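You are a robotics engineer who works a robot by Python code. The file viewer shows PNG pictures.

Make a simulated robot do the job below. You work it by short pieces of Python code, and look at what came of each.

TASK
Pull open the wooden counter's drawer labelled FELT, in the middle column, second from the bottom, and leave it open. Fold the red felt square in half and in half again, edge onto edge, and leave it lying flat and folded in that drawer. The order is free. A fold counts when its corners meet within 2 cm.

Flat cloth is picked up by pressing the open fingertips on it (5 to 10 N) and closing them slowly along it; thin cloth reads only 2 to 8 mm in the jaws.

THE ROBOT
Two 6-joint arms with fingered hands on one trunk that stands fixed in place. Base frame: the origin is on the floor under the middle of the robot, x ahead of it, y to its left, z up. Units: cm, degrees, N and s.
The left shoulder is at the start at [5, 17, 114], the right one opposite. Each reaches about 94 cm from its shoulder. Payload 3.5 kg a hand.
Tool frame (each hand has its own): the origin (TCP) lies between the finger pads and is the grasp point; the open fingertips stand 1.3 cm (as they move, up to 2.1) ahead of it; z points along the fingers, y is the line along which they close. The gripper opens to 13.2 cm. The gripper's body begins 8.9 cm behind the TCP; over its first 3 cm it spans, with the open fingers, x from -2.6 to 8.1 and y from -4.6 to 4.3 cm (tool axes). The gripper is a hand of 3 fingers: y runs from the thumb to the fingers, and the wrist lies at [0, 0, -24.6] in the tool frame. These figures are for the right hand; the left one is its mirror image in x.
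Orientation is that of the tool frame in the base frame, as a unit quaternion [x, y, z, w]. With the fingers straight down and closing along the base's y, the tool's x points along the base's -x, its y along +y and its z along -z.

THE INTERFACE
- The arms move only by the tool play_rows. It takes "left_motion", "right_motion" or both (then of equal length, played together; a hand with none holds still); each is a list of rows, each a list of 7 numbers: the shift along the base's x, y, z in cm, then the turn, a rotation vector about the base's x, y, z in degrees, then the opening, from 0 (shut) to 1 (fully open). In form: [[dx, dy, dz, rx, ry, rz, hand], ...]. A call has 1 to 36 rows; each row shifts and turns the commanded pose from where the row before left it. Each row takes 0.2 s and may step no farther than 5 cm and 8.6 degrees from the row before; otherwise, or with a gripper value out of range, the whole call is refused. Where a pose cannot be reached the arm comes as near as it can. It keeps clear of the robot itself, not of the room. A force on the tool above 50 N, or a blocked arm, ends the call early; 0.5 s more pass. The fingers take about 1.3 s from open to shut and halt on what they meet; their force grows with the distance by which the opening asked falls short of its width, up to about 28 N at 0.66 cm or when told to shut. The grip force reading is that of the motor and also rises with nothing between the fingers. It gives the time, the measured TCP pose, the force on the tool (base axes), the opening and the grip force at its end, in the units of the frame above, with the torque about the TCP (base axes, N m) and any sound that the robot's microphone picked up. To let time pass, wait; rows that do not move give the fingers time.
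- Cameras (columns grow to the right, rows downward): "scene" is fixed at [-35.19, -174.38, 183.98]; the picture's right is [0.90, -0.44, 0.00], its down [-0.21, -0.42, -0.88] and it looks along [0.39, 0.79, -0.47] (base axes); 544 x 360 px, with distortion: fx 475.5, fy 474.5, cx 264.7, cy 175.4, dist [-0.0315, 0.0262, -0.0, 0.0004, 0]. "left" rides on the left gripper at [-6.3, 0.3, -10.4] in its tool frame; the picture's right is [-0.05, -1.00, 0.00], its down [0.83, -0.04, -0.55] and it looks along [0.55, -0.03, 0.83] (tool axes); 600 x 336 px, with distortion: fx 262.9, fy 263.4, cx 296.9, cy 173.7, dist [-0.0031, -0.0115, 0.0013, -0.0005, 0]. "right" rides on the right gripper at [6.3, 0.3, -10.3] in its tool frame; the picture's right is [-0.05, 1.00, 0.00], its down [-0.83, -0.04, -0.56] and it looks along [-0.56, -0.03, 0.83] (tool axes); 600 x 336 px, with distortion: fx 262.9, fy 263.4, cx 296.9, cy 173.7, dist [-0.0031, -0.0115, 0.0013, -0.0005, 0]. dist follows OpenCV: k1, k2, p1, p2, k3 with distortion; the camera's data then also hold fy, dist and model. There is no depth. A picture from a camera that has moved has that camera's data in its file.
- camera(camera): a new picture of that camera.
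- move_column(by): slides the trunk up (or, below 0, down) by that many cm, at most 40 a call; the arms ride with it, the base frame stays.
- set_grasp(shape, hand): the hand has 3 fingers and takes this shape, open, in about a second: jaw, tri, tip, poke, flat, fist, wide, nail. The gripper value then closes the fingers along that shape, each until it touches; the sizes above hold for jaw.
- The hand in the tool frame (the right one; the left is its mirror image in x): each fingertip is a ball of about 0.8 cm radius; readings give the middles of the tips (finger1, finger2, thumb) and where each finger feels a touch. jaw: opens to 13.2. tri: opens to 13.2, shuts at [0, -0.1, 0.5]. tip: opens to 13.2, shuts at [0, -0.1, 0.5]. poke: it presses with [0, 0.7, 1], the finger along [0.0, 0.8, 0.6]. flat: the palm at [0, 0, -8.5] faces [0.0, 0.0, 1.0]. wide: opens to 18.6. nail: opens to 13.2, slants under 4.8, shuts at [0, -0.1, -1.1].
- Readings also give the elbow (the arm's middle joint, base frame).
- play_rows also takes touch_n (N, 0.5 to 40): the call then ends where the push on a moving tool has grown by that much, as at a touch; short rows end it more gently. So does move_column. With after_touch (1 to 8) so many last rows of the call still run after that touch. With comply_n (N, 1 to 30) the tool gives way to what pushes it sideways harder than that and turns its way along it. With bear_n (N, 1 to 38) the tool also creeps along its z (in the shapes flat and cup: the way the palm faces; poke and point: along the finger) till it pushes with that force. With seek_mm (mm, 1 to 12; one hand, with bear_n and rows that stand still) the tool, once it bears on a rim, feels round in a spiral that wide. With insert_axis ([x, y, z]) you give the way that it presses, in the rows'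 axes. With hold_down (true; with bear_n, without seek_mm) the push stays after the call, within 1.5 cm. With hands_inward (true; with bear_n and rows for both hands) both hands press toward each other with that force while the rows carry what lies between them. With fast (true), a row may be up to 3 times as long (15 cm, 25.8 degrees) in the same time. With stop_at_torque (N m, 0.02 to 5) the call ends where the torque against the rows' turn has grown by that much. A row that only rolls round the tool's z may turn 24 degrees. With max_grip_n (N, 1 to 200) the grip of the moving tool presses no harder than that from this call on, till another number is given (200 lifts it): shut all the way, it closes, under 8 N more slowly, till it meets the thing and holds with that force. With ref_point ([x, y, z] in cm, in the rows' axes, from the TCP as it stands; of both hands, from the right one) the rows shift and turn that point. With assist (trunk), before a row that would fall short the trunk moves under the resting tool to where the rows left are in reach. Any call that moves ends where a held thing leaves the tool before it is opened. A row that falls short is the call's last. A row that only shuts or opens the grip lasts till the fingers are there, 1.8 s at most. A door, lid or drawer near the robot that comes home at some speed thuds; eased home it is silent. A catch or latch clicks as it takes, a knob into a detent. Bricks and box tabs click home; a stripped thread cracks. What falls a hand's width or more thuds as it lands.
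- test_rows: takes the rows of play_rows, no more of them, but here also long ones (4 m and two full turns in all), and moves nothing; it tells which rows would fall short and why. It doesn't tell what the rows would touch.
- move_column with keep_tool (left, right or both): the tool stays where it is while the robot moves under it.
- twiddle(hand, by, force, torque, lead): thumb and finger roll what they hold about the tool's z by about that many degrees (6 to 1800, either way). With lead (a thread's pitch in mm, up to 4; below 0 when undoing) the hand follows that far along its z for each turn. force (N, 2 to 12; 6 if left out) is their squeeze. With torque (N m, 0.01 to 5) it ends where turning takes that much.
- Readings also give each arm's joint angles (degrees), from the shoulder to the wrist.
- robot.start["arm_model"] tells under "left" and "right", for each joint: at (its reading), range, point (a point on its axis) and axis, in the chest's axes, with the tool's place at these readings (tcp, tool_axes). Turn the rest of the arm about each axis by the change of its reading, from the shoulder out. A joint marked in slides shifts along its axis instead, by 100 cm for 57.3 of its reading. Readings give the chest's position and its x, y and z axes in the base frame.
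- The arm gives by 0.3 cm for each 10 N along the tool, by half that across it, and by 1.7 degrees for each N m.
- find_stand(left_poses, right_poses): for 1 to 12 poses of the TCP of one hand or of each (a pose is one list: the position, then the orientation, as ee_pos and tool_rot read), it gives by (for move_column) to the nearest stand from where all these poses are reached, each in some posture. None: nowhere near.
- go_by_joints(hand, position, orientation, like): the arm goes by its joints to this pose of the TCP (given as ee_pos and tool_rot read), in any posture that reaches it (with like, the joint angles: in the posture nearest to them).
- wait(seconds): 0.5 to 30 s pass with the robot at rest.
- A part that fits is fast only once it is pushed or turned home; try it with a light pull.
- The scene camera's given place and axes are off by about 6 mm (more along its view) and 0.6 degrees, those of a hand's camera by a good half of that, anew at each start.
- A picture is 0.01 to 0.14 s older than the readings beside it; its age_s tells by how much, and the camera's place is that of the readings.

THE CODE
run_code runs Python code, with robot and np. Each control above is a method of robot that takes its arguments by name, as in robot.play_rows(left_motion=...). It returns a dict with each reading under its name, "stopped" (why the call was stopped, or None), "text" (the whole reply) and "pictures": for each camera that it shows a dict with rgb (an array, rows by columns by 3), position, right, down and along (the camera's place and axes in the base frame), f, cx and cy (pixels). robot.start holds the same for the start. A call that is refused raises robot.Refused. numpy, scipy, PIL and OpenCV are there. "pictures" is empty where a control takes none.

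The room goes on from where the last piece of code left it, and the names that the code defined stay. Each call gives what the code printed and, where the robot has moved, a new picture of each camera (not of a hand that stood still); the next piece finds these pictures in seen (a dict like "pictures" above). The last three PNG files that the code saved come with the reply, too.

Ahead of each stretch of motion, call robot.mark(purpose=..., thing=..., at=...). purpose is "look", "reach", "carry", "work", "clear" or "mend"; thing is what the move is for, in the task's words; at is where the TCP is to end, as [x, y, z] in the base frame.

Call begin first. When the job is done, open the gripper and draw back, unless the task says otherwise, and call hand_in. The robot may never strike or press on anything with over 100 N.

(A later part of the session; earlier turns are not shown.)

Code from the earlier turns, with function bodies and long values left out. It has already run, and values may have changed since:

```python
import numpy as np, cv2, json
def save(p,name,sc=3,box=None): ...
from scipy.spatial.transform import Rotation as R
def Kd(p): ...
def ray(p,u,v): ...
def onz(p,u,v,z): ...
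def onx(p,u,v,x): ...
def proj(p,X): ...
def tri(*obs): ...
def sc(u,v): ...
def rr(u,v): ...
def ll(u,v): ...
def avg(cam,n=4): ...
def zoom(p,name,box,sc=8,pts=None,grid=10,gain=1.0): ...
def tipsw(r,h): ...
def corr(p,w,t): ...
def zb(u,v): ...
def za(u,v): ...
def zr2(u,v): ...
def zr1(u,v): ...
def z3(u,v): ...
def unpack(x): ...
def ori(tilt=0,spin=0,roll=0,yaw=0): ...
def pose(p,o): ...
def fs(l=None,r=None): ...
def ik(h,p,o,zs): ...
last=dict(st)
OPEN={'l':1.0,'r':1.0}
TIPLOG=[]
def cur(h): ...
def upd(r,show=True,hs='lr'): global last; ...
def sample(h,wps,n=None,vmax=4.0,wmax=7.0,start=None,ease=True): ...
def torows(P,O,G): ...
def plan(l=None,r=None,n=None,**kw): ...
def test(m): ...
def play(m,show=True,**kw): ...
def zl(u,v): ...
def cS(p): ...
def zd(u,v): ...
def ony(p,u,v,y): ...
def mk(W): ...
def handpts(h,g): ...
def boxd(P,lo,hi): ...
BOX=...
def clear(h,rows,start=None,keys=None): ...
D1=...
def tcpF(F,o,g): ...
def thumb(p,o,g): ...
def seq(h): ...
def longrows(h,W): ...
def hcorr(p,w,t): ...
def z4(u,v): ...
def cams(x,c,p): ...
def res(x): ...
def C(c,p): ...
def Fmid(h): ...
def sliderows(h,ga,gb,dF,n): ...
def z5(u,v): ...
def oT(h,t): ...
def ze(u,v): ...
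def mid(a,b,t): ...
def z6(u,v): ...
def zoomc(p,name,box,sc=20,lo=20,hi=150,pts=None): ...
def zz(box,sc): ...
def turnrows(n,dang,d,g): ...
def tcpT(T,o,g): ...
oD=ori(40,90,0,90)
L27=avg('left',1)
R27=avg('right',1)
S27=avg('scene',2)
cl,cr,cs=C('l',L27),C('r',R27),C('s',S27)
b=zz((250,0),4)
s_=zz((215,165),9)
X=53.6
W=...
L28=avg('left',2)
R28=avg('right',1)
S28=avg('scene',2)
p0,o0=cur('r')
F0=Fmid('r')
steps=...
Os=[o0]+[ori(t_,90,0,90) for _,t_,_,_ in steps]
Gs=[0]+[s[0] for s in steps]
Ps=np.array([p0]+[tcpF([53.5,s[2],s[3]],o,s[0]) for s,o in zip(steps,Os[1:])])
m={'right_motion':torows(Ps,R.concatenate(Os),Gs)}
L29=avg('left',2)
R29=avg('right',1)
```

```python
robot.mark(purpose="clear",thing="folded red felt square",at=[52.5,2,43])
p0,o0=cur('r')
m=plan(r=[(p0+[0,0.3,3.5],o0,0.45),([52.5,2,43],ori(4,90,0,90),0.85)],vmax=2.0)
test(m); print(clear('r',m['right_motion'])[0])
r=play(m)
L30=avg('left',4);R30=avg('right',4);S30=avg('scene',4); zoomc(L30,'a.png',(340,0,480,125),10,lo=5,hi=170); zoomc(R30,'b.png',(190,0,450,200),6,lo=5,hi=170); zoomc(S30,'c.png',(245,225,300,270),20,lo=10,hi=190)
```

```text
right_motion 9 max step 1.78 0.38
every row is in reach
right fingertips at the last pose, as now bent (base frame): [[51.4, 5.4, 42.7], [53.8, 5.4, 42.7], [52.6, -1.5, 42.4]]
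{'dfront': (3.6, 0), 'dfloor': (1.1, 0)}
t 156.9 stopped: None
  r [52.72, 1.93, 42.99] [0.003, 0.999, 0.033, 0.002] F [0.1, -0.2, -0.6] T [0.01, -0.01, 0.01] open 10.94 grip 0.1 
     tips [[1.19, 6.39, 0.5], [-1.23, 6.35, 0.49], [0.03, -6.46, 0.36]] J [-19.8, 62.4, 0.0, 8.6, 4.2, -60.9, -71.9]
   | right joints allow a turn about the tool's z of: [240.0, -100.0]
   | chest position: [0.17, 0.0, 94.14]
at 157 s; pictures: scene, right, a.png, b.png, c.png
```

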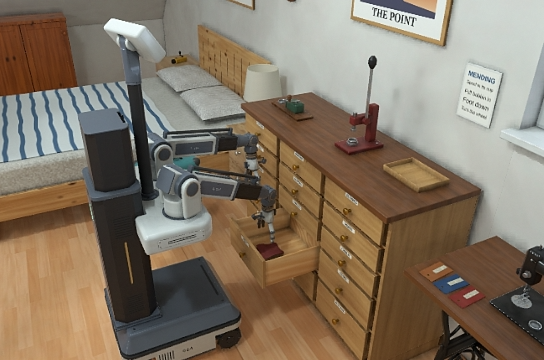

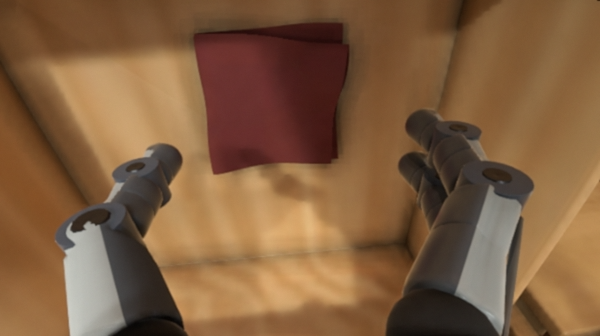

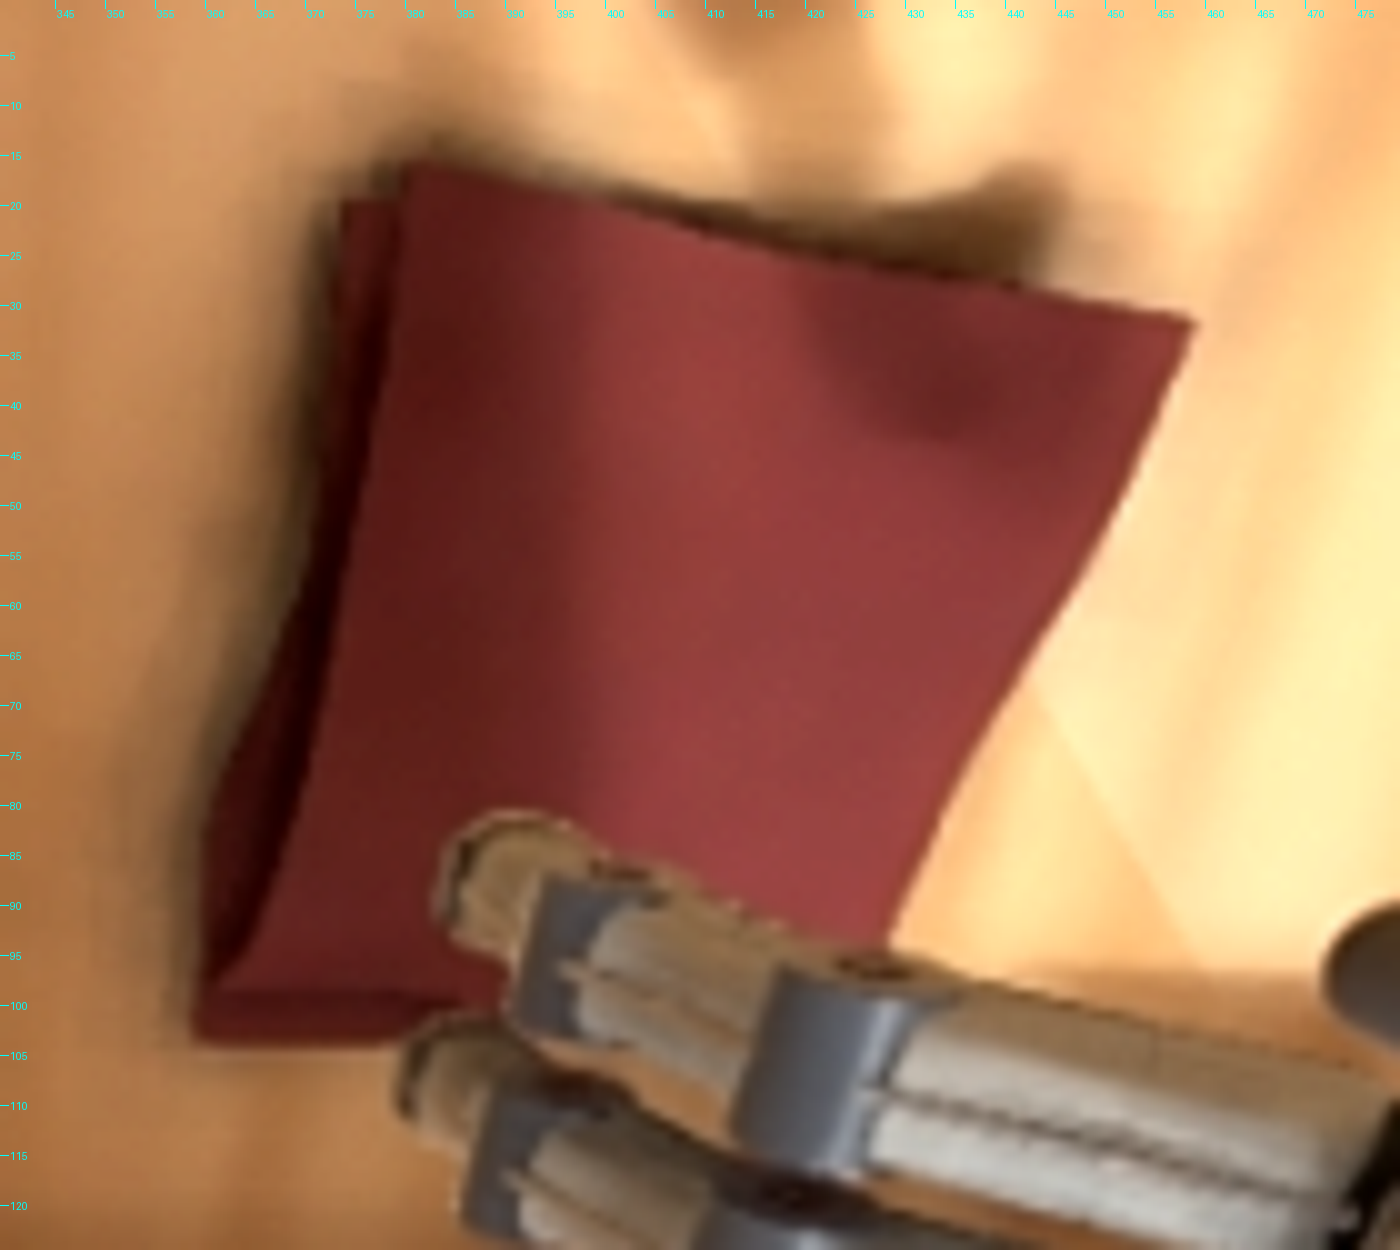

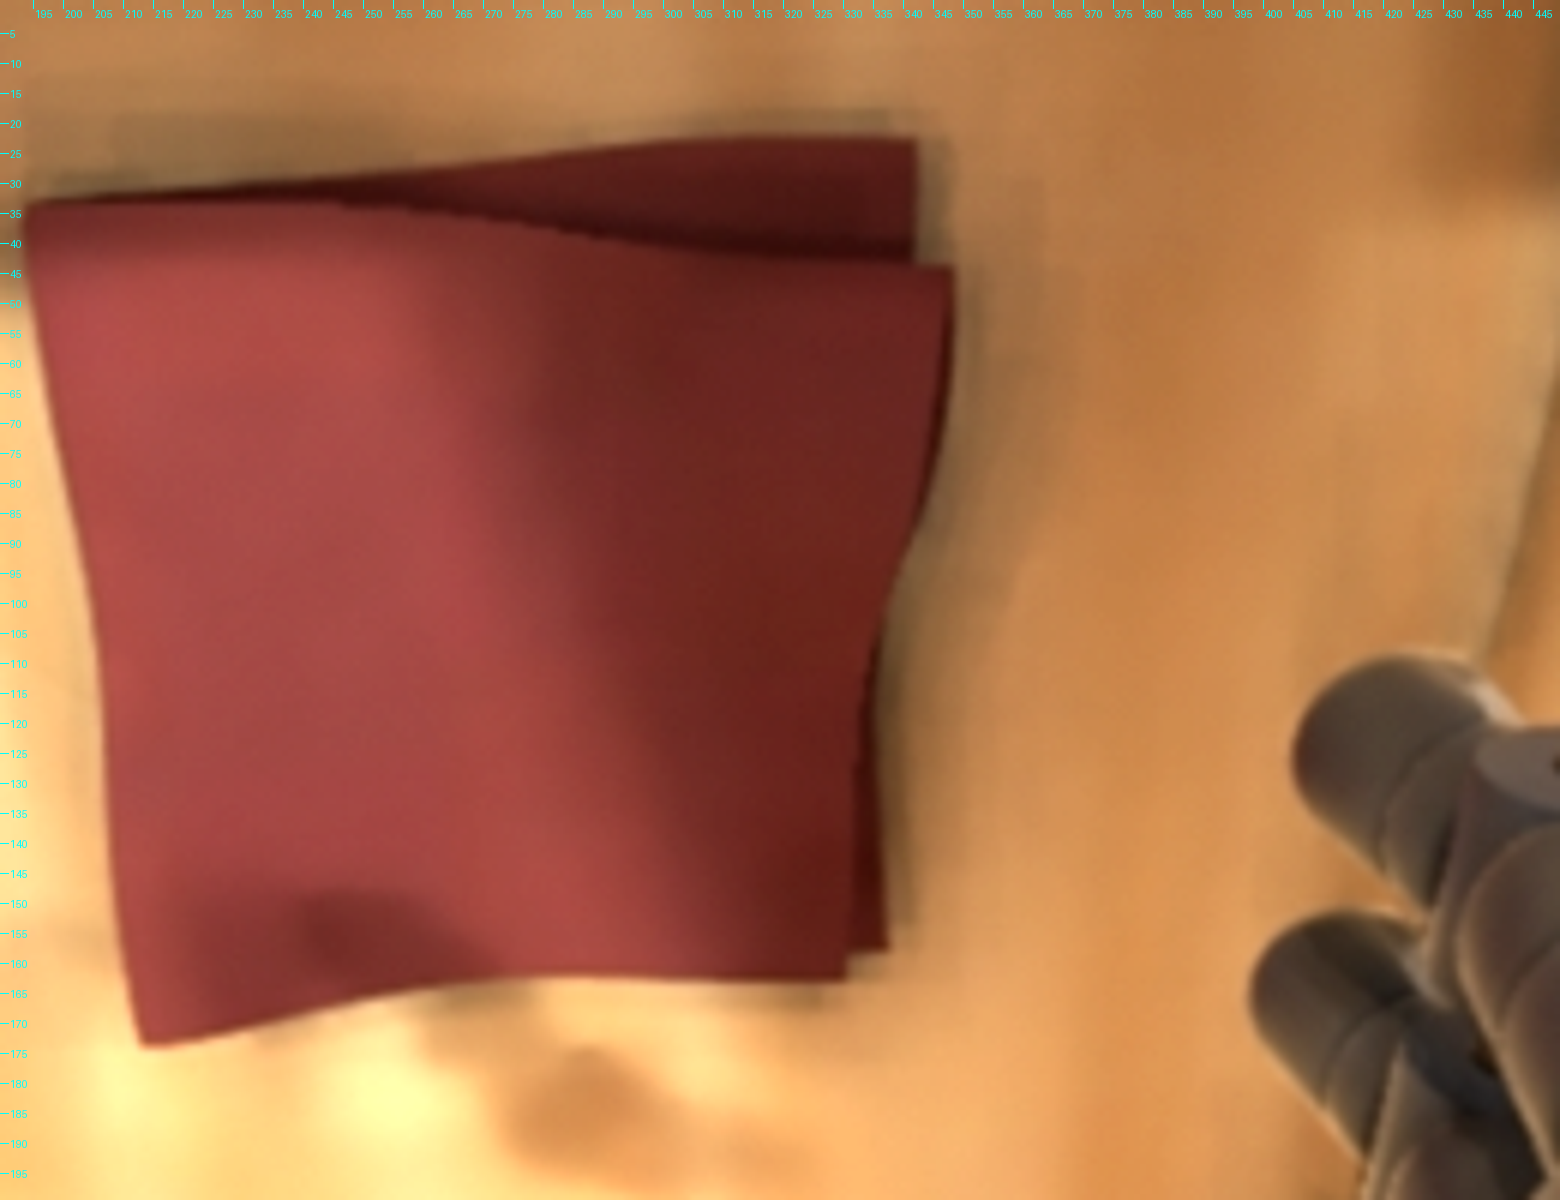

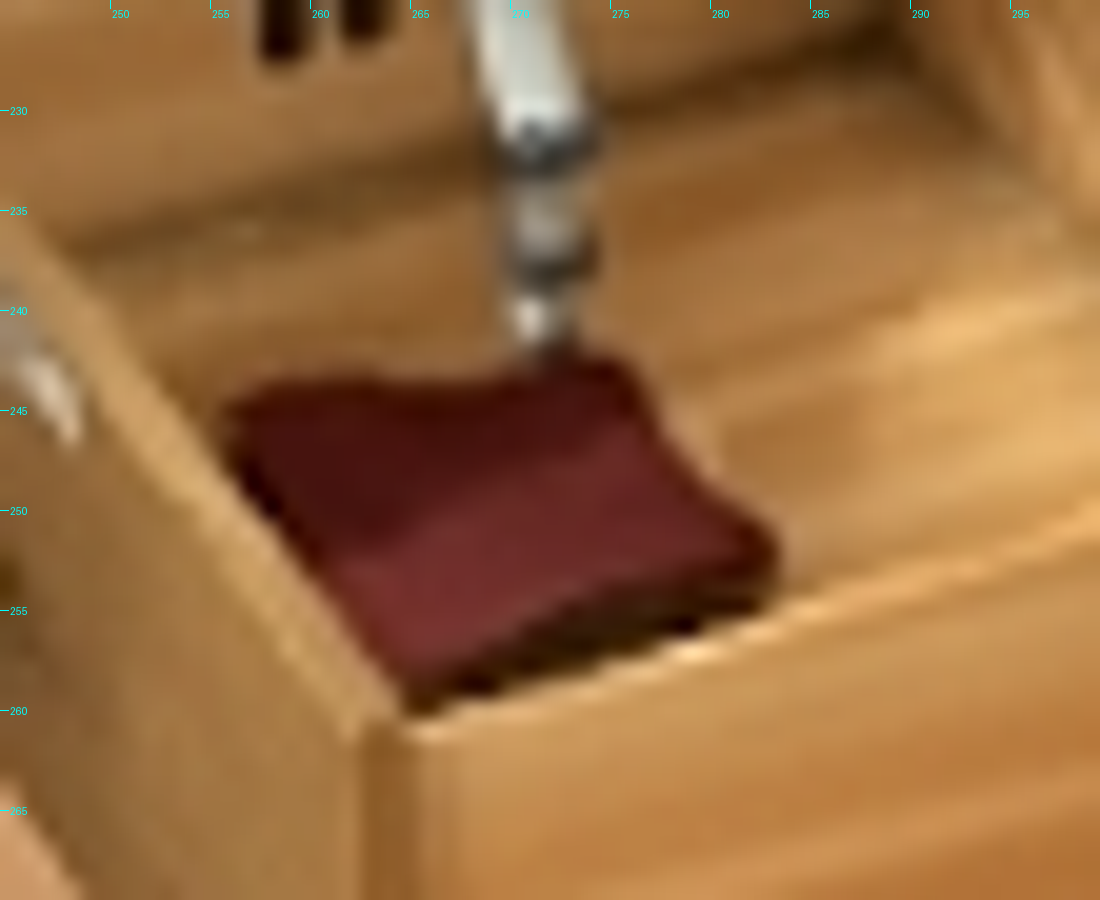

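```python
cl,cr,cs=C('l',L30),C('r',R30),C('s',S30); b=zz((340,0),10); a=zz((190,0),6); s_=zz((245,225),20)
c29=C('r',R29); a29=zz((170,0),4); l29=C('l',L29); b29=zz((300,0),7)
Q={}
Q['outer corner']=tri((cl,*b(405,155)),(cr,*a(846,981)))
Q['inner corner']=tri((cl,*b(340,200)),(cr,*a(891,951)))
Q['top crease1 end']=tri((cl,*b(208,990)),(cr,*a(955,266)))
Q['bottom crease1 end']=tri((cl,*b(192,1042)),(cr,*a(917,138)))
Q['crease2 free end']=tri((cl,*b(1199,320)),(cr,*a(141,1048)))
Q['crease2 near end']=tri((l29,*b29(866,733)),(cr,*a(25,203)))
for k,v in Q.items(): print(k,v)
d=lambda i,j: np.linalg.norm(Q[i][0]-Q[j][0]).round(2)
print(d('outer corner','inner corner'),d('top crease1 end','bottom crease1 end'))
print('floor corner',tri((cr,404,243),(cs,*s_(893,42))))
```

```text
outer corner (array([60.4 ,  6.01, 31.35]), [0.02, 0.02])
inner corner (array([59.86,  6.8 , 31.34]), [0.06, 0.06])
top crease1 end (array([49.21,  7.11, 32.45]), [0.1, 0.1])
bottom crease1 end (array([47.92,  6.77, 31.34]), [0.02, 0.02])
crease2 free end (array([59.06, -5.19, 33.71]), [0.02, 0.02])
crease2 near end (array([47.93, -4.35, 32.02]), [0.07, 0.07])
0.96 1.74
floor corner (array([74.13, 16.1 , 30.98]), [0.05, 0.05])
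at 157 s; pictures: none, as the robot has not moved
```

```python
Tq=np.array([57.7,-3.9]); Fq=np.array([50.7,5.1]); dq=np.linalg.norm(Fq-Tq); gq=float((dq-1.7)/13.2-0.03)
yawq=np.degrees(np.arctan2(*(Fq-Tq)[::-1]))-90; oQ=ori(0,0,0,yawq); cq=(Tq+Fq)/2
print(gq,yawq,cq)
robot.mark(purpose="work",thing="flatten the folded red felt square",at=[float(cq[0]),float(cq[1]),32.9])
m=plan(r=[([cq[0],cq[1],37.5],oQ,gq),([cq[0],cq[1],33.9],oQ,gq)],vmax=1.8,wmax=7)
test(m); print(clear('r',m['right_motion'])[0])
assert robot.test_rows(**m)['text'].startswith('every')
r=play(m)
rows=[[0,0,-0.15,0,0,0,gq]]*11+[[0,0,-0.1,0,0,0,gq+.025],[0,0,0,0,0,0,gq+.05],[0,0,0,0,0,0,gq+.075],[0,0,0.6,0,0,0,gq+.1],[0,0,1.5,0,0,0,gq+.125],[0,0,2.5,0,0,0,gq+.15],[0,0,2.5,0,0,0,gq+.19],[0,0,2.0,0,0,0,gq+.23]]
r=play({'right_motion':rows},touch_n=8,after_touch=8)
L31=avg('left',4);R31=avg('right',4);S31=avg('scene',4); zoomc(L31,'a.png',(340,0,480,125),10,lo=5,hi=170); zoomc(R31,'b.png',(150,0,450,240),5,lo=5,hi=170); zoomc(S31,'c.png',(245,225,300,270),20,lo=10,hi=190)
```

```text
0.7049813826508621 37.87498365109822 [54.2  0.6]
right_motion 11 max step 1.36 5.57
every row is in reach
right fingertips at the last pose, as now bent (base frame): [[49.2, 4.9, 33.5], [51.1, 6.4, 33.4], [58.1, -4.5, 33.5]]
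{'dfloor': (1.5, 10)}
t 159.8 stopped: None
  r [54.12, 0.75, 33.92] [-0.327, 0.945, 0.001, -0.003] F [0.5, 0.7, -0.1] T [-0.03, 0.04, -0.03] open 9.22 grip 0.2 
     tips [[1.22, 5.36, 0.51], [-1.18, 5.47, 0.52], [0.01, -5.67, 0.38]] J [-19.8, 55.7, 0.0, 12.2, 0.1, -56.0, -108.4]
   | right joints allow a turn about the tool's z of: [280.0, -60.0]
   | chest position: [0.17, 0.0, 94.14]
t 165.0 stopped: None
  r [54.14, 0.52, 41.82] [-0.327, 0.945, 0.001, -0.003] F [0.7, 0.0, -0.5] T [0.01, -0.01, 0.02] open 12.23 grip 0.0 
     tips [[1.18, 6.84, 0.49], [-1.22, 6.9, 0.61], [0.02, -7.09, 0.46]] J [-19.7, 62.1, 0.0, 9.8, 0.1, -62.4, -108.5]
   | right joints allow a turn about the tool's z of: [280.0, -60.0]
   | a touch in row 11; it went on from row 12
   | chest position: [0.18, 0.0, 94.14]
at 165 s; pictures: scene, right, a.png, b.png, c.png
```

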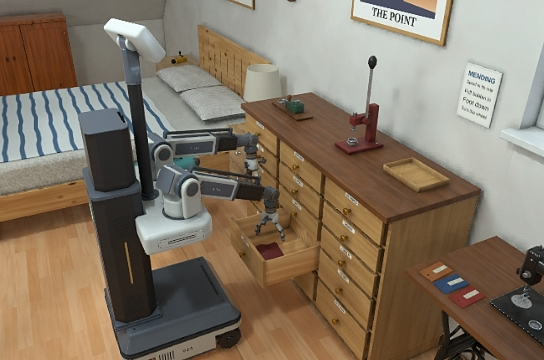

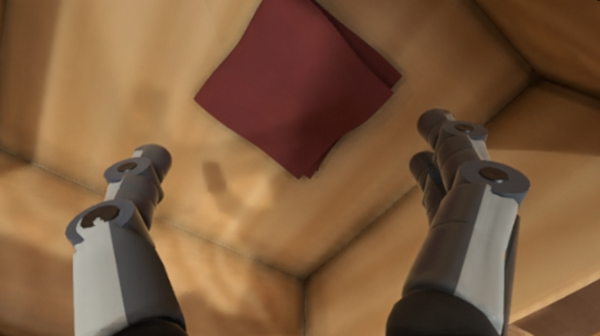

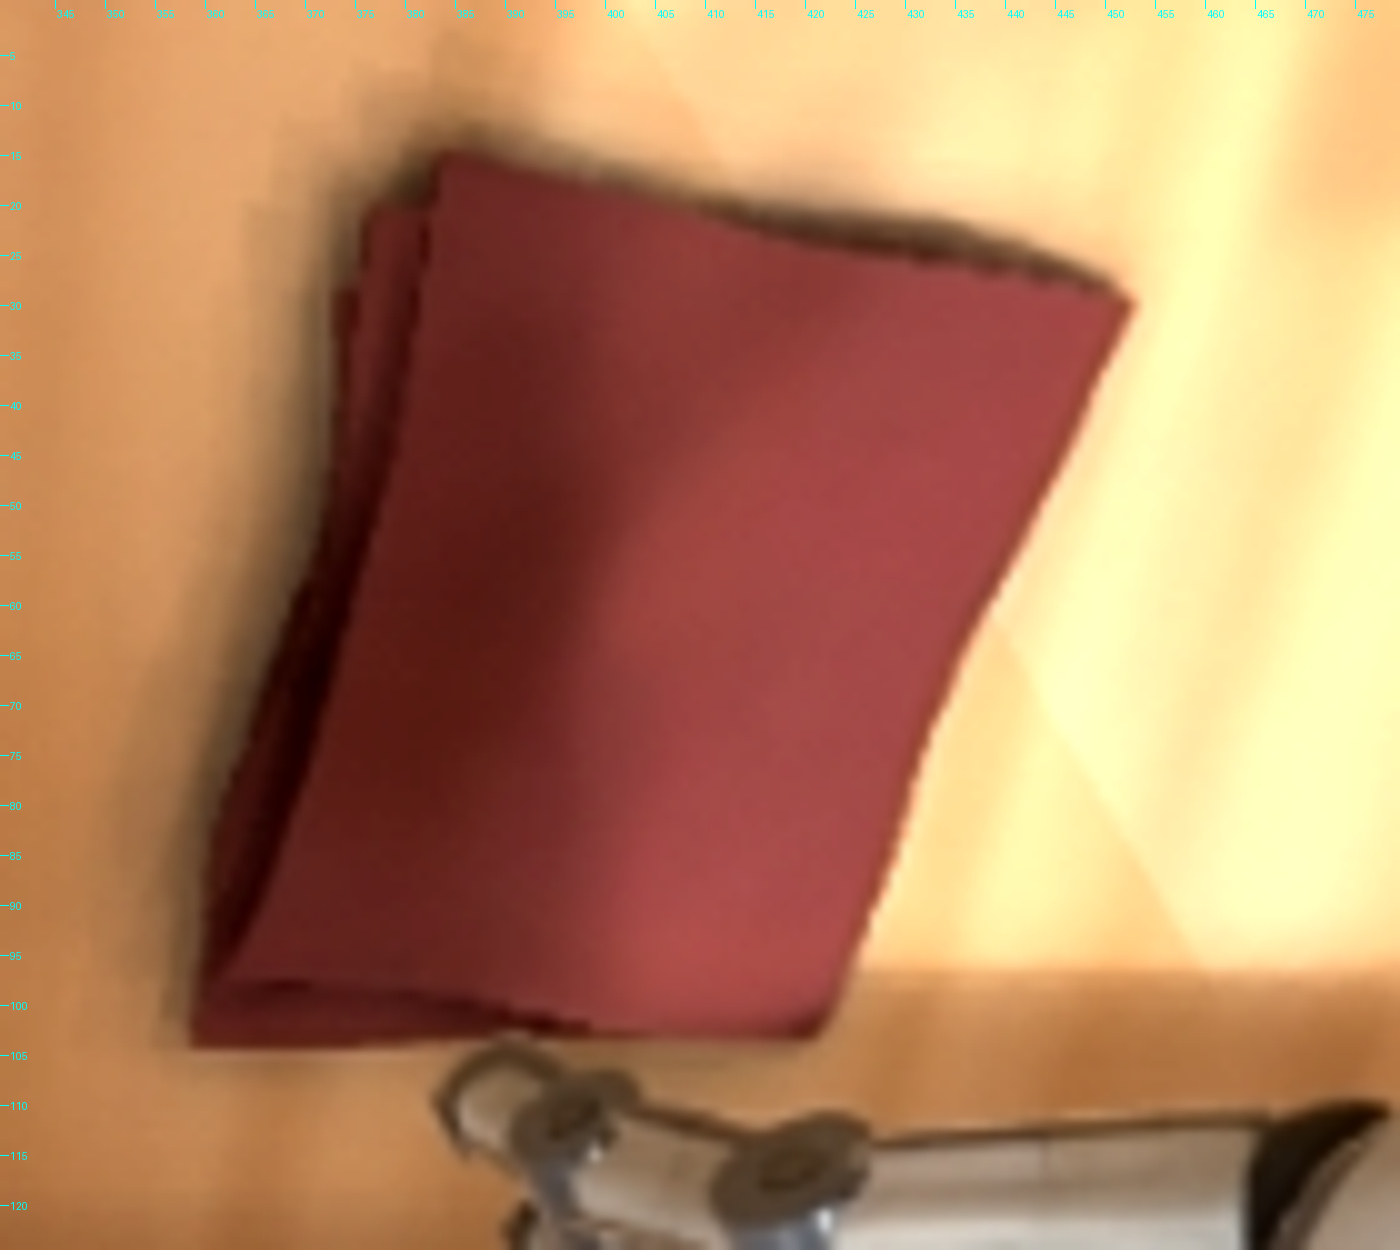

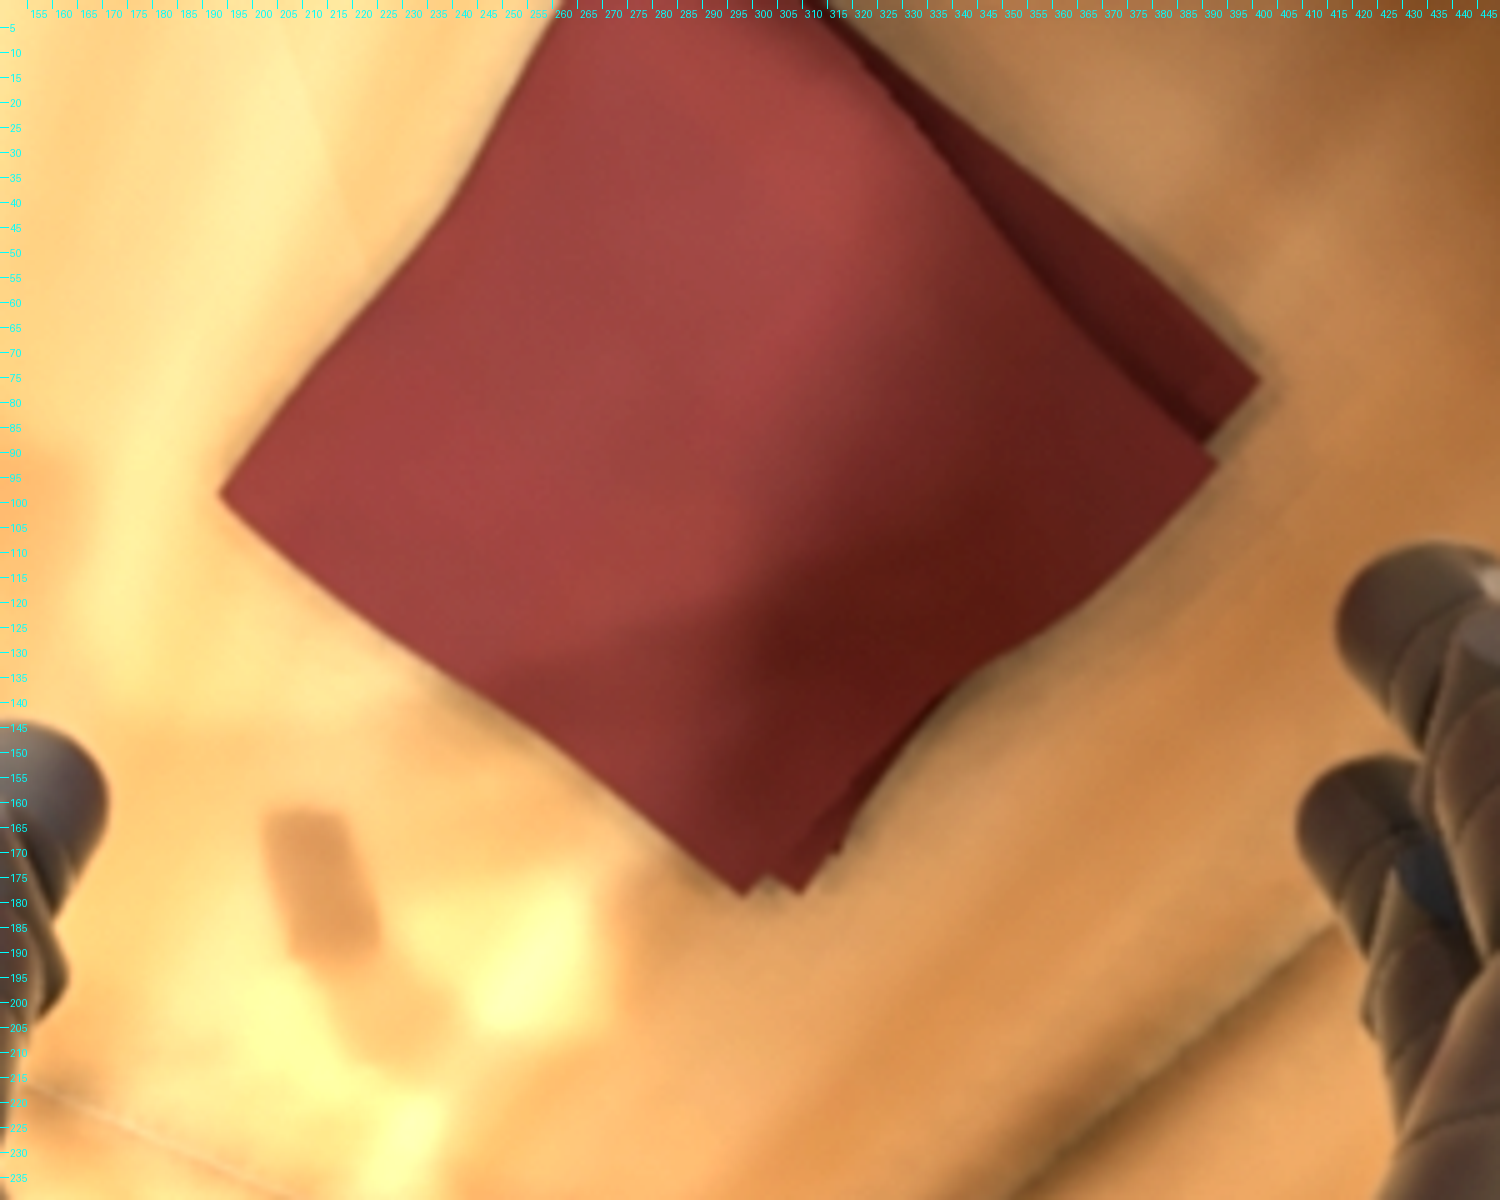

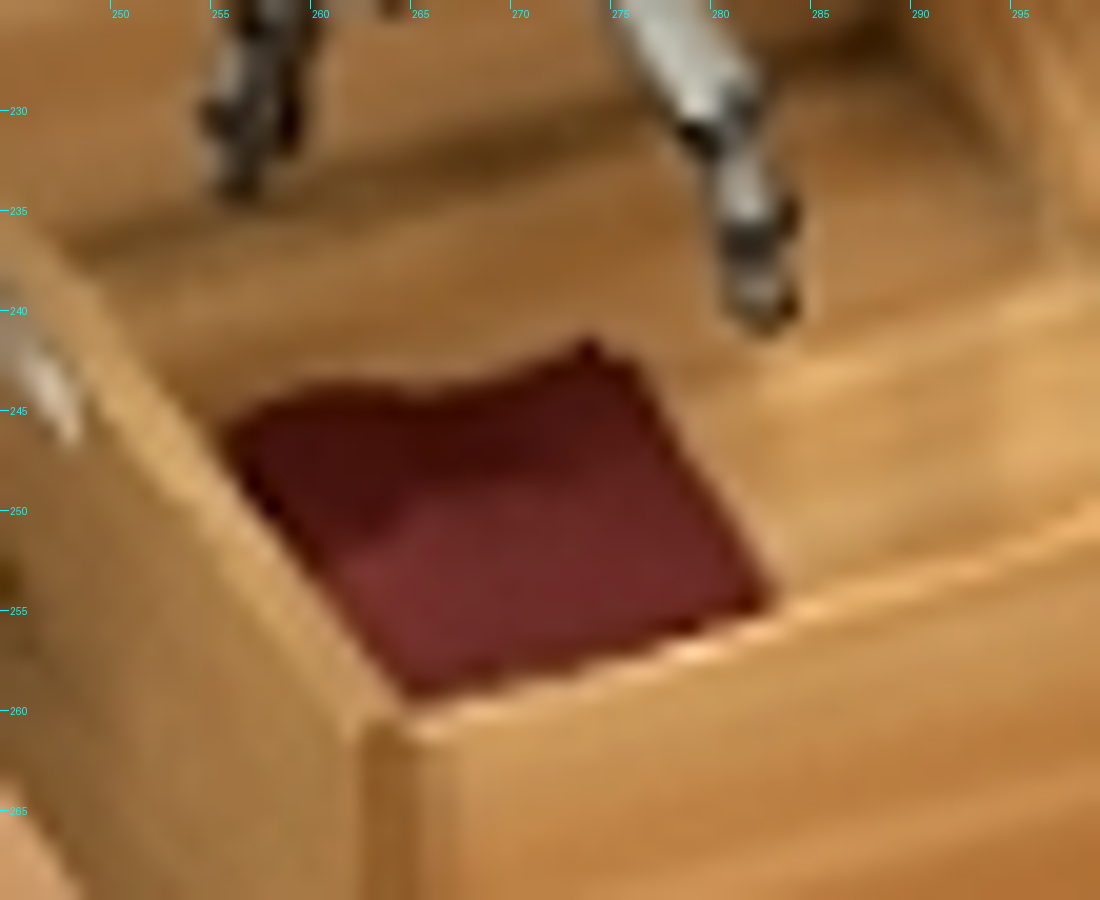

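```python
cl=C('l',L31); cr=C('r',R31)
b=zz((340,0),10); a=zz((150,0),5)
pts={'outer':((443,150),(743,897)),'inner':((365,207),(800,895)),'third':((334,290),(840,853)),'topc1':((212,985),(1218,463)),'botc1':((190,1047),(1262,380)),'c2':((1137,302),(218,493))}
P={}
for k,(l,r) in pts.items():
    res=tri((cl,*b(*l)),(cr,*a(*r)))
    print(k,res)
    P[k]=res
import inspect
```

```text
outer (array([60.51,  5.64, 31.71]), [0.03, 0.03])
inner (array([59.82,  6.56, 31.66]), [0.08, 0.08])
third (array([58.76,  6.71, 31.41]), [0.04, 0.04])
topc1 (array([49.2 ,  6.91, 32.07]), [0.13, 0.13])
botc1 (array([47.94,  6.81, 31.42]), [0.1, 0.1])
c2 (array([59.07, -5.92, 31.39]), [0.02, 0.02])
at 165 s; pictures: none, as the robot has not moved
```

```python
L32=avg('left',8); R32=avg('right',8)
from PIL import Image
Image.fromarray(R32['rgb']).resize((1200,672),Image.LANCZOS).save('r_full.png')
zoomc(L32,'l_z.png',(340,0,470,120),10)
zoomc(R32,'r_z.png',(150,0,430,200),5)
```

```text
at 165 s; pictures: r_full.png, l_z.png, r_z.png
```

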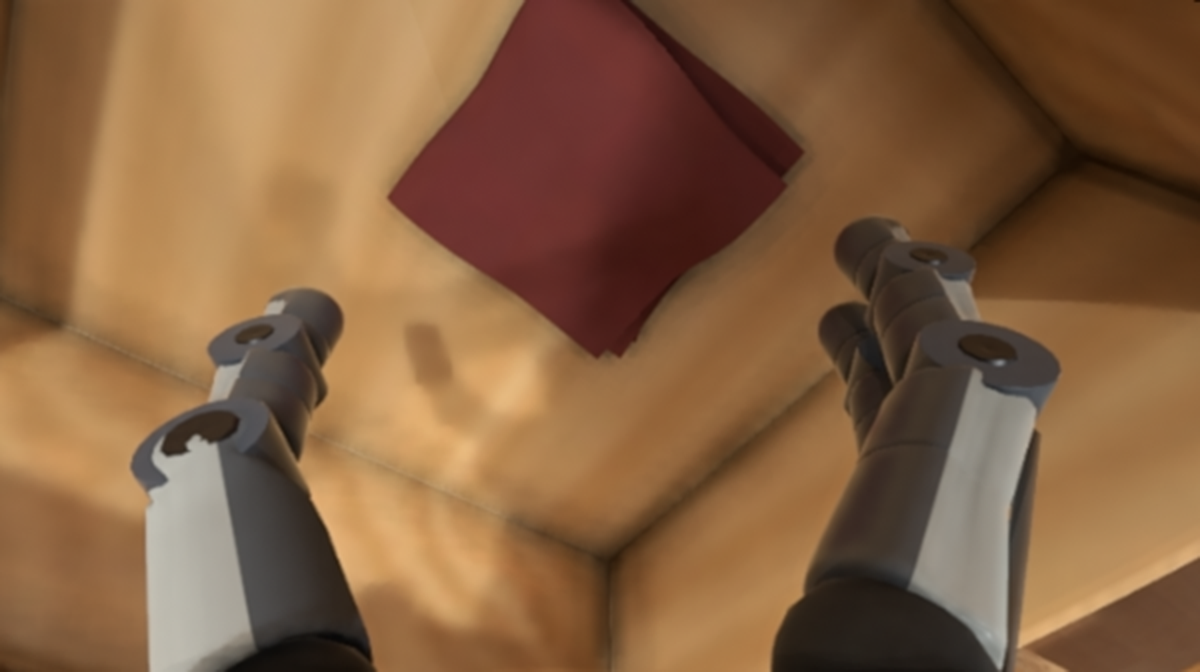

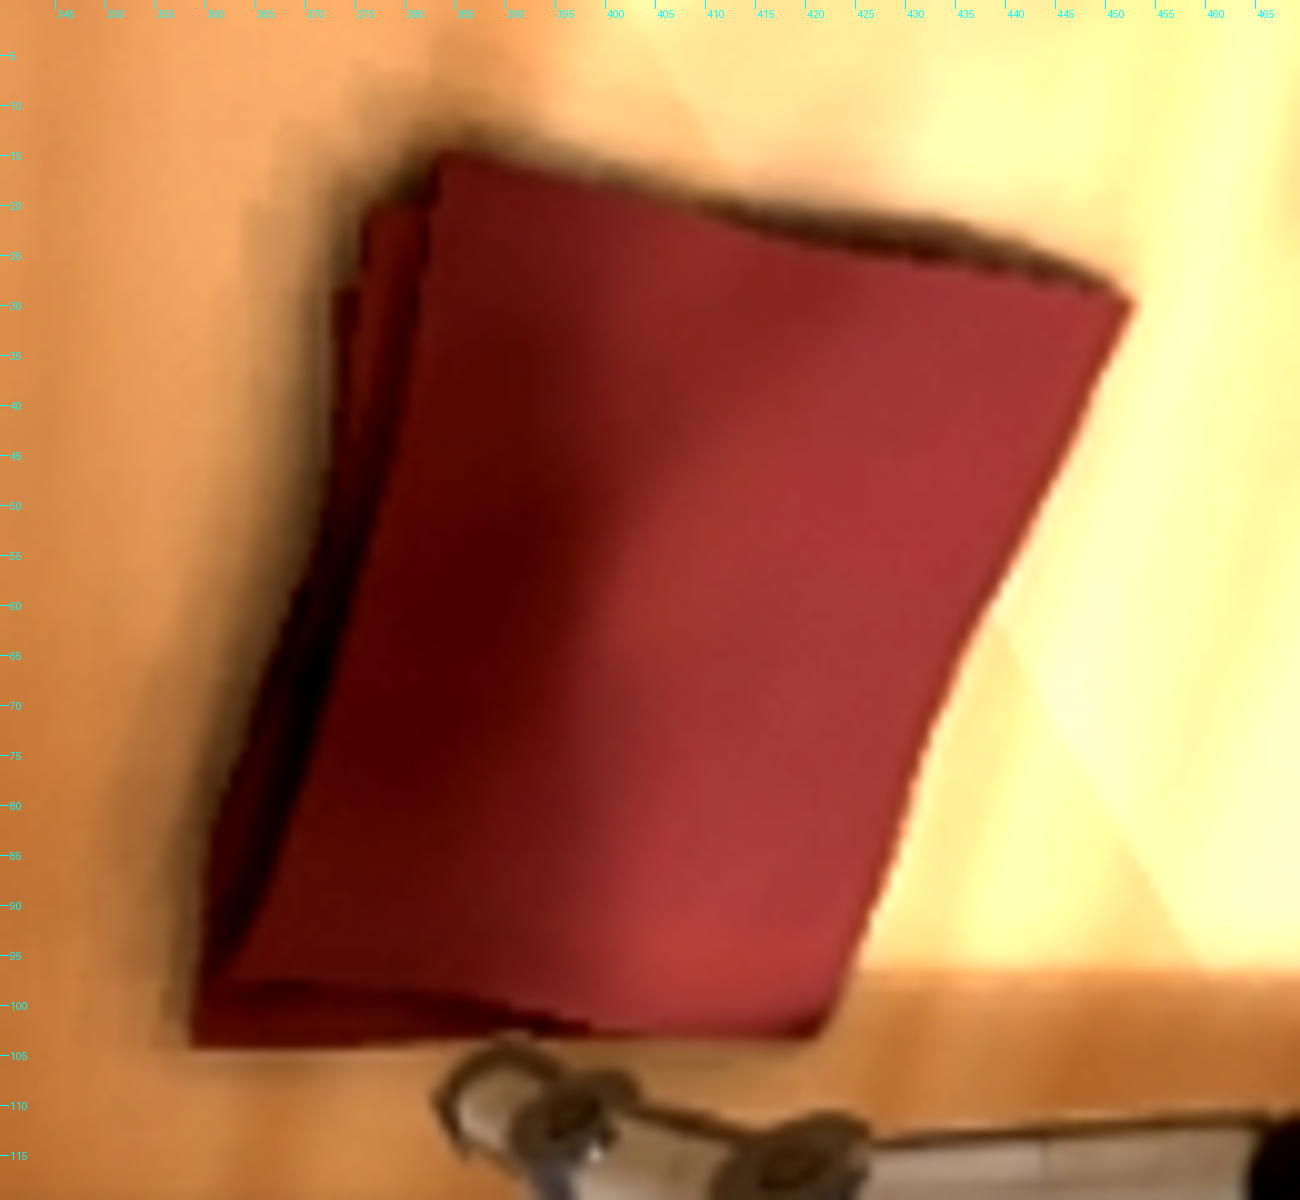

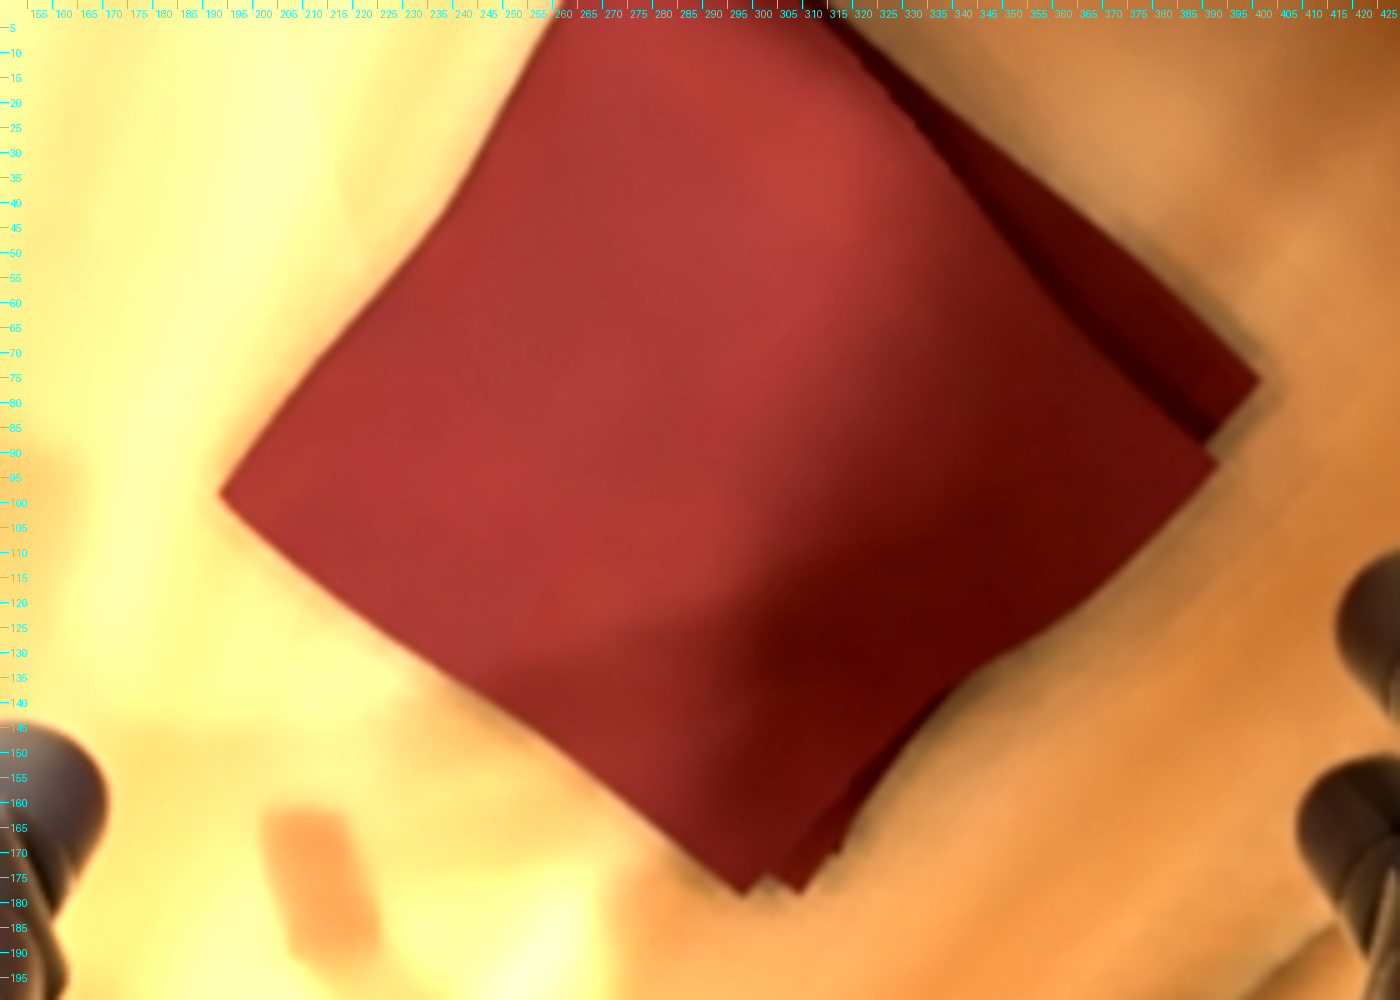

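```python
cl=C('l',L32); cr=C('r',R32)
print('camL',np.round(cl['position'],1),'camR',np.round(cr['position'],1))
def curve_tri(Lp,Rp,n=200):
    Rp=np.array(Rp,float); s=np.r_[0,np.cumsum(np.linalg.norm(np.diff(Rp,axis=0),axis=1))]
    t=np.linspace(0,s[-1],n); RR=np.c_[np.interp(t,s,Rp[:,0]),np.interp(t,s,Rp[:,1])]
    for l in Lp:
        best=None
        o1,r1=ray(cl,*b(*l))
        for q in RR:
            o2,r2=ray(cr,*a(*q)); nn=np.cross(r1,r2); d=abs((o2-o1)@nn)/np.linalg.norm(nn)
            if best is None or d<best[0]: best=(d,q)
        print(l,best[1].round(),tri((cl,*b(*l)),(cr,*a(*best[1]))))
print('+y edge of top layer')
curve_tri([(443,150),(425,270),(405,400),(378,520),(345,640),(318,760),(285,860),(245,940),(212,985)],[(743,897),(790,852),(835,805),(880,760),(950,690),(985,663),(1040,633),(1090,598),(1150,540),(1218,463)])
print('+x edge')
curve_tri([(443,150),(560,178),(700,212),(800,243),(900,258),(1000,272),(1137,302)],[(743,897),(640,815),(540,737),(450,680),(370,622),(290,558),(218,493)])
print('crease 2 silhouette')
curve_tri([(1137,302),(1075,430),(1020,540),(965,650),(920,760),(890,870),(850,970),(820,1030)],[(218,493),(270,422),(320,357),(390,280),(445,212),(480,150),(520,75),(562,0)])
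print('bottom crease1 on z=31.4', [onz(cr,*a(*q),31.4).round(2) for q in [(1262,380),(1150,272),(1050,190),(950,110),(850,25)]])
print('bottom crease1 L', [onz(cl,*b(*q),31.4).round(2) for q in [(190,1047),(350,1047),(500,1040),(650,1040),(810,1038)]])
print(last['right'] if 'right' in last else last.keys())
```

```text
camL [61.9 24.3 70.7] camR [48.7 -2.8 52.7]
+y edge of top layer
(443, 150) [745. 895.] (array([60.48,  5.64, 31.68]), [0.0, 0.0])
(425, 270) [790. 852.] (array([59.06,  5.68, 31.93]), [0.01, 0.01])
(405, 400) [844. 796.] (array([57.45,  5.69, 32.11]), [0.0, 0.0])
(378, 520) [902. 738.] (array([55.9 ,  5.77, 32.2 ]), [0.0, 0.0])
(345, 640) [970. 674.] (array([54.26,  5.94, 32.25]), [0.0, 0.0])
(318, 760) [1053.  624.] (array([52.67,  6.24, 32.76]), [0.01, 0.01])
(285, 860) [1126.  563.] (array([51.24,  6.48, 32.81]), [0.01, 0.01])
(245, 940) [1190.  495.] (array([49.9 ,  6.7 , 32.42]), [0.01, 0.01])
(212, 985) [1218.  463.] (array([49.2 ,  6.91, 32.07]), [0.13, 0.13])
+x edge
(443, 150) [743. 897.] (array([60.51,  5.64, 31.71]), [0.03, 0.03])
(560, 178) [678. 845.] (array([60.23,  3.9 , 31.79]), [0.01, 0.01])
(700, 212) [583. 771.] (array([59.92,  1.63, 31.71]), [0.0, 0.0])
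(800, 243) [519. 724.] (array([59.62,  0.15, 31.97]), [0.01, 0.01])
(900, 258) [441. 673.] (array([59.51, -1.44, 32.02]), [0.0, 0.0])
(1000, 272) [352. 608.] (array([59.39, -3.22, 31.83]), [0.0, 0.0])
(1137, 302) [218. 493.] (array([59.07, -5.92, 31.39]), [0.02, 0.02])
crease 2 silhouette
(1137, 302) [218. 493.] (array([59.07, -5.92, 31.39]), [0.02, 0.02])
(1075, 430) [277. 412.] (array([57.33, -5.65, 31.32]), [0.0, 0.0])
(1020, 540) [338. 337.] (array([55.76, -5.35, 31.26]), [0.0, 0.0])
(965, 650) [408. 257.] (array([54.13, -4.99, 31.27]), [0.01, 0.01])
(920, 760) [473. 162.] (array([52.45, -4.8 , 31.29]), [0.0, 0.0])
(890, 870) [534.  50.] (array([50.74, -4.76, 31.45]), [0.01, 0.01])
(850, 970) [562.   0.] (array([49.61, -4.47, 31.99]), [0.43, 0.43])
(820, 1030) [562.   0.] (array([49.18, -4.14, 32.57]), [0.91, 0.91])
bottom crease1 on z=31.4 [array([48.03,  6.78, 31.4 ]), array([47.91,  4.23, 31.4 ]), array([47.95,  2.25, 31.4 ]), array([48.01,  0.41, 31.4 ]), array([48.01, -1.36, 31.4 ])]
bottom crease1 L [array([47.83,  6.83, 31.4 ]), array([47.81,  4.04, 31.4 ]), array([47.91,  1.4 , 31.4 ]), array([47.89, -1.34, 31.4 ]), array([47.9 , -4.31, 31.4 ])]
dict_keys(['stopped', 'text', 'clock', 'left_ee_pos', 'left_tool_rot', 'left_contact_force', 'left_ft_torque', 'left_opening', 'left_grasp_force', 'left_shape', 'left_fingertips', 'left_joint angles', 'left_elbow', 'right_ee_pos', 'right_tool_rot', 'right_contact_force', 'right_ft_torque', 'right_opening', 'right_grasp_force', 'right_shape', 'right_fingertips', 'right_joint angles', 'right_elbow', 'trunk travel left (down, up)', 'chest position', 'chest axes', 'pictures', 'arm_model', "left joints allow a turn about the tool's z of", "right joints allow a turn about the tool's z of", 'left_mean force', 'right_mean force',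 'right_touch', 'stopped in row 20 (right hand)', 'stopped in row 12 (left hand)', 'left hand out of reach, approached as far as the arm can', 'right hand out of reach, approached as far as the arm can', 'left_still pressing with', 'stopped in row 12 (right hand)', 'stopped in row 15 (right hand)', 'a touch in row 11; it went on from row 12'])
at 165 s; pictures: none, as the robot has not moved
```

```python
seenv={}
for h,s,o,t in TIPLOG:
    if h=='r' and s=='jaw' and o>9: seenv[round(o,1)]=t
for k in sorted(seenv): print(k,seenv[k])
print(tipsw(last,'right'), OPEN)
o90=ori(0,0,0,88)
pF=tcpF([46.95,4.85,33.3],o90,1.0); print(pF, pF+o90.apply([0,-7.5,0.4]))
m=plan(r=[(pF+[0,-0.8,3.0],ori(0,0,0,80),1.0),(pF,o90,1.0)],vmax=2.5,wmax=7)
print(len(m['right_motion'])); test(m); print(clear('r',m['right_motion'])[0])
```

```text
9.2 [[1.22, 5.36, 0.51], [-1.18, 5.47, 0.52], [0.01, -5.67, 0.38]]
10.9 [[1.19, 6.39, 0.5], [-1.23, 6.35, 0.49], [0.03, -6.46, 0.36]]
12.2 [[1.18, 6.84, 0.49], [-1.22, 6.9, 0.61], [0.02, -7.09, 0.46]]
13.2 [[1.26, 7.42, 0.48], [-1.18, 7.33, 0.48], [-0.07, -7.52, 0.43]]
[[48.98184755  5.16780092 41.36227752]
 [50.83068498  6.69830002 41.23047222]
 [58.50331644 -5.0660723  41.33279786]] {'l': 0.8, 'r': 0.9349813826508621}
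[54.34549212  4.59174372 33.8       ] [61.84092332  4.3299975  33.4       ]
11
right_motion 11 max step 1.68 5.37
every row is in reach
right fingertips at the last pose, as now bent (base frame): [[47.4, 3.7, 33.3], [47.4, 6.1, 33.3], [61.4, 4.4, 33.4]]
{'dfront': (4.1, 7), 'dfloor': (1.4, 10), 'body': (4.5, 9)}
at 165 s; pictures: scene
```

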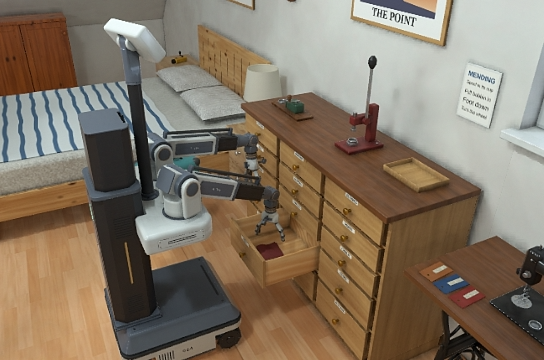

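```python
pF=tcpF([46.8,4.85,33.0],o90,1.0)
robot.mark(purpose="reach",thing="red felt square",at=[round(float(v),1) for v in pF])
m=plan(r=[(pF+[0,-0.8,3.0],ori(0,0,0,80),1.0),(pF,o90,1.0)],vmax=2.5,wmax=7)
r=play(m)
print(tipsw(last,'right'))
L33=avg('left',6); R33=avg('right',6)
Image.fromarray(R33['rgb']).resize((1200,672),Image.LANCZOS).save('r_full.png')
zoomc(L33,'l_z.png',(320,0,470,135),9)
```

```text
t 167.6 stopped: None
  r [54.19, 4.59, 33.48] [-0.695, 0.719, 0.003, -0.002] F [0.4, 0.2, -0.1] T [0.01, 0.01, 0.0] open 13.07 grip 0.1 
     tips [[1.11, 7.43, 0.53], [-1.21, 7.36, 0.54], [0.0, -7.44, 0.36]] J [-23.7, 56.2, 0.0, 13.0, 0.1, -56.4, -154.5]
   | right joints allow a turn about the tool's z of: [320.0, -10.0]
   | chest position: [0.17, 0.01, 94.14]
[[46.7230565   3.73356107 33.00128591]
 [46.87168717  6.0498626  32.99379167]
 [61.62299199  4.33810535 33.06722995]]
at 168 s; pictures: scene, right, r_full.png, l_z.png
```

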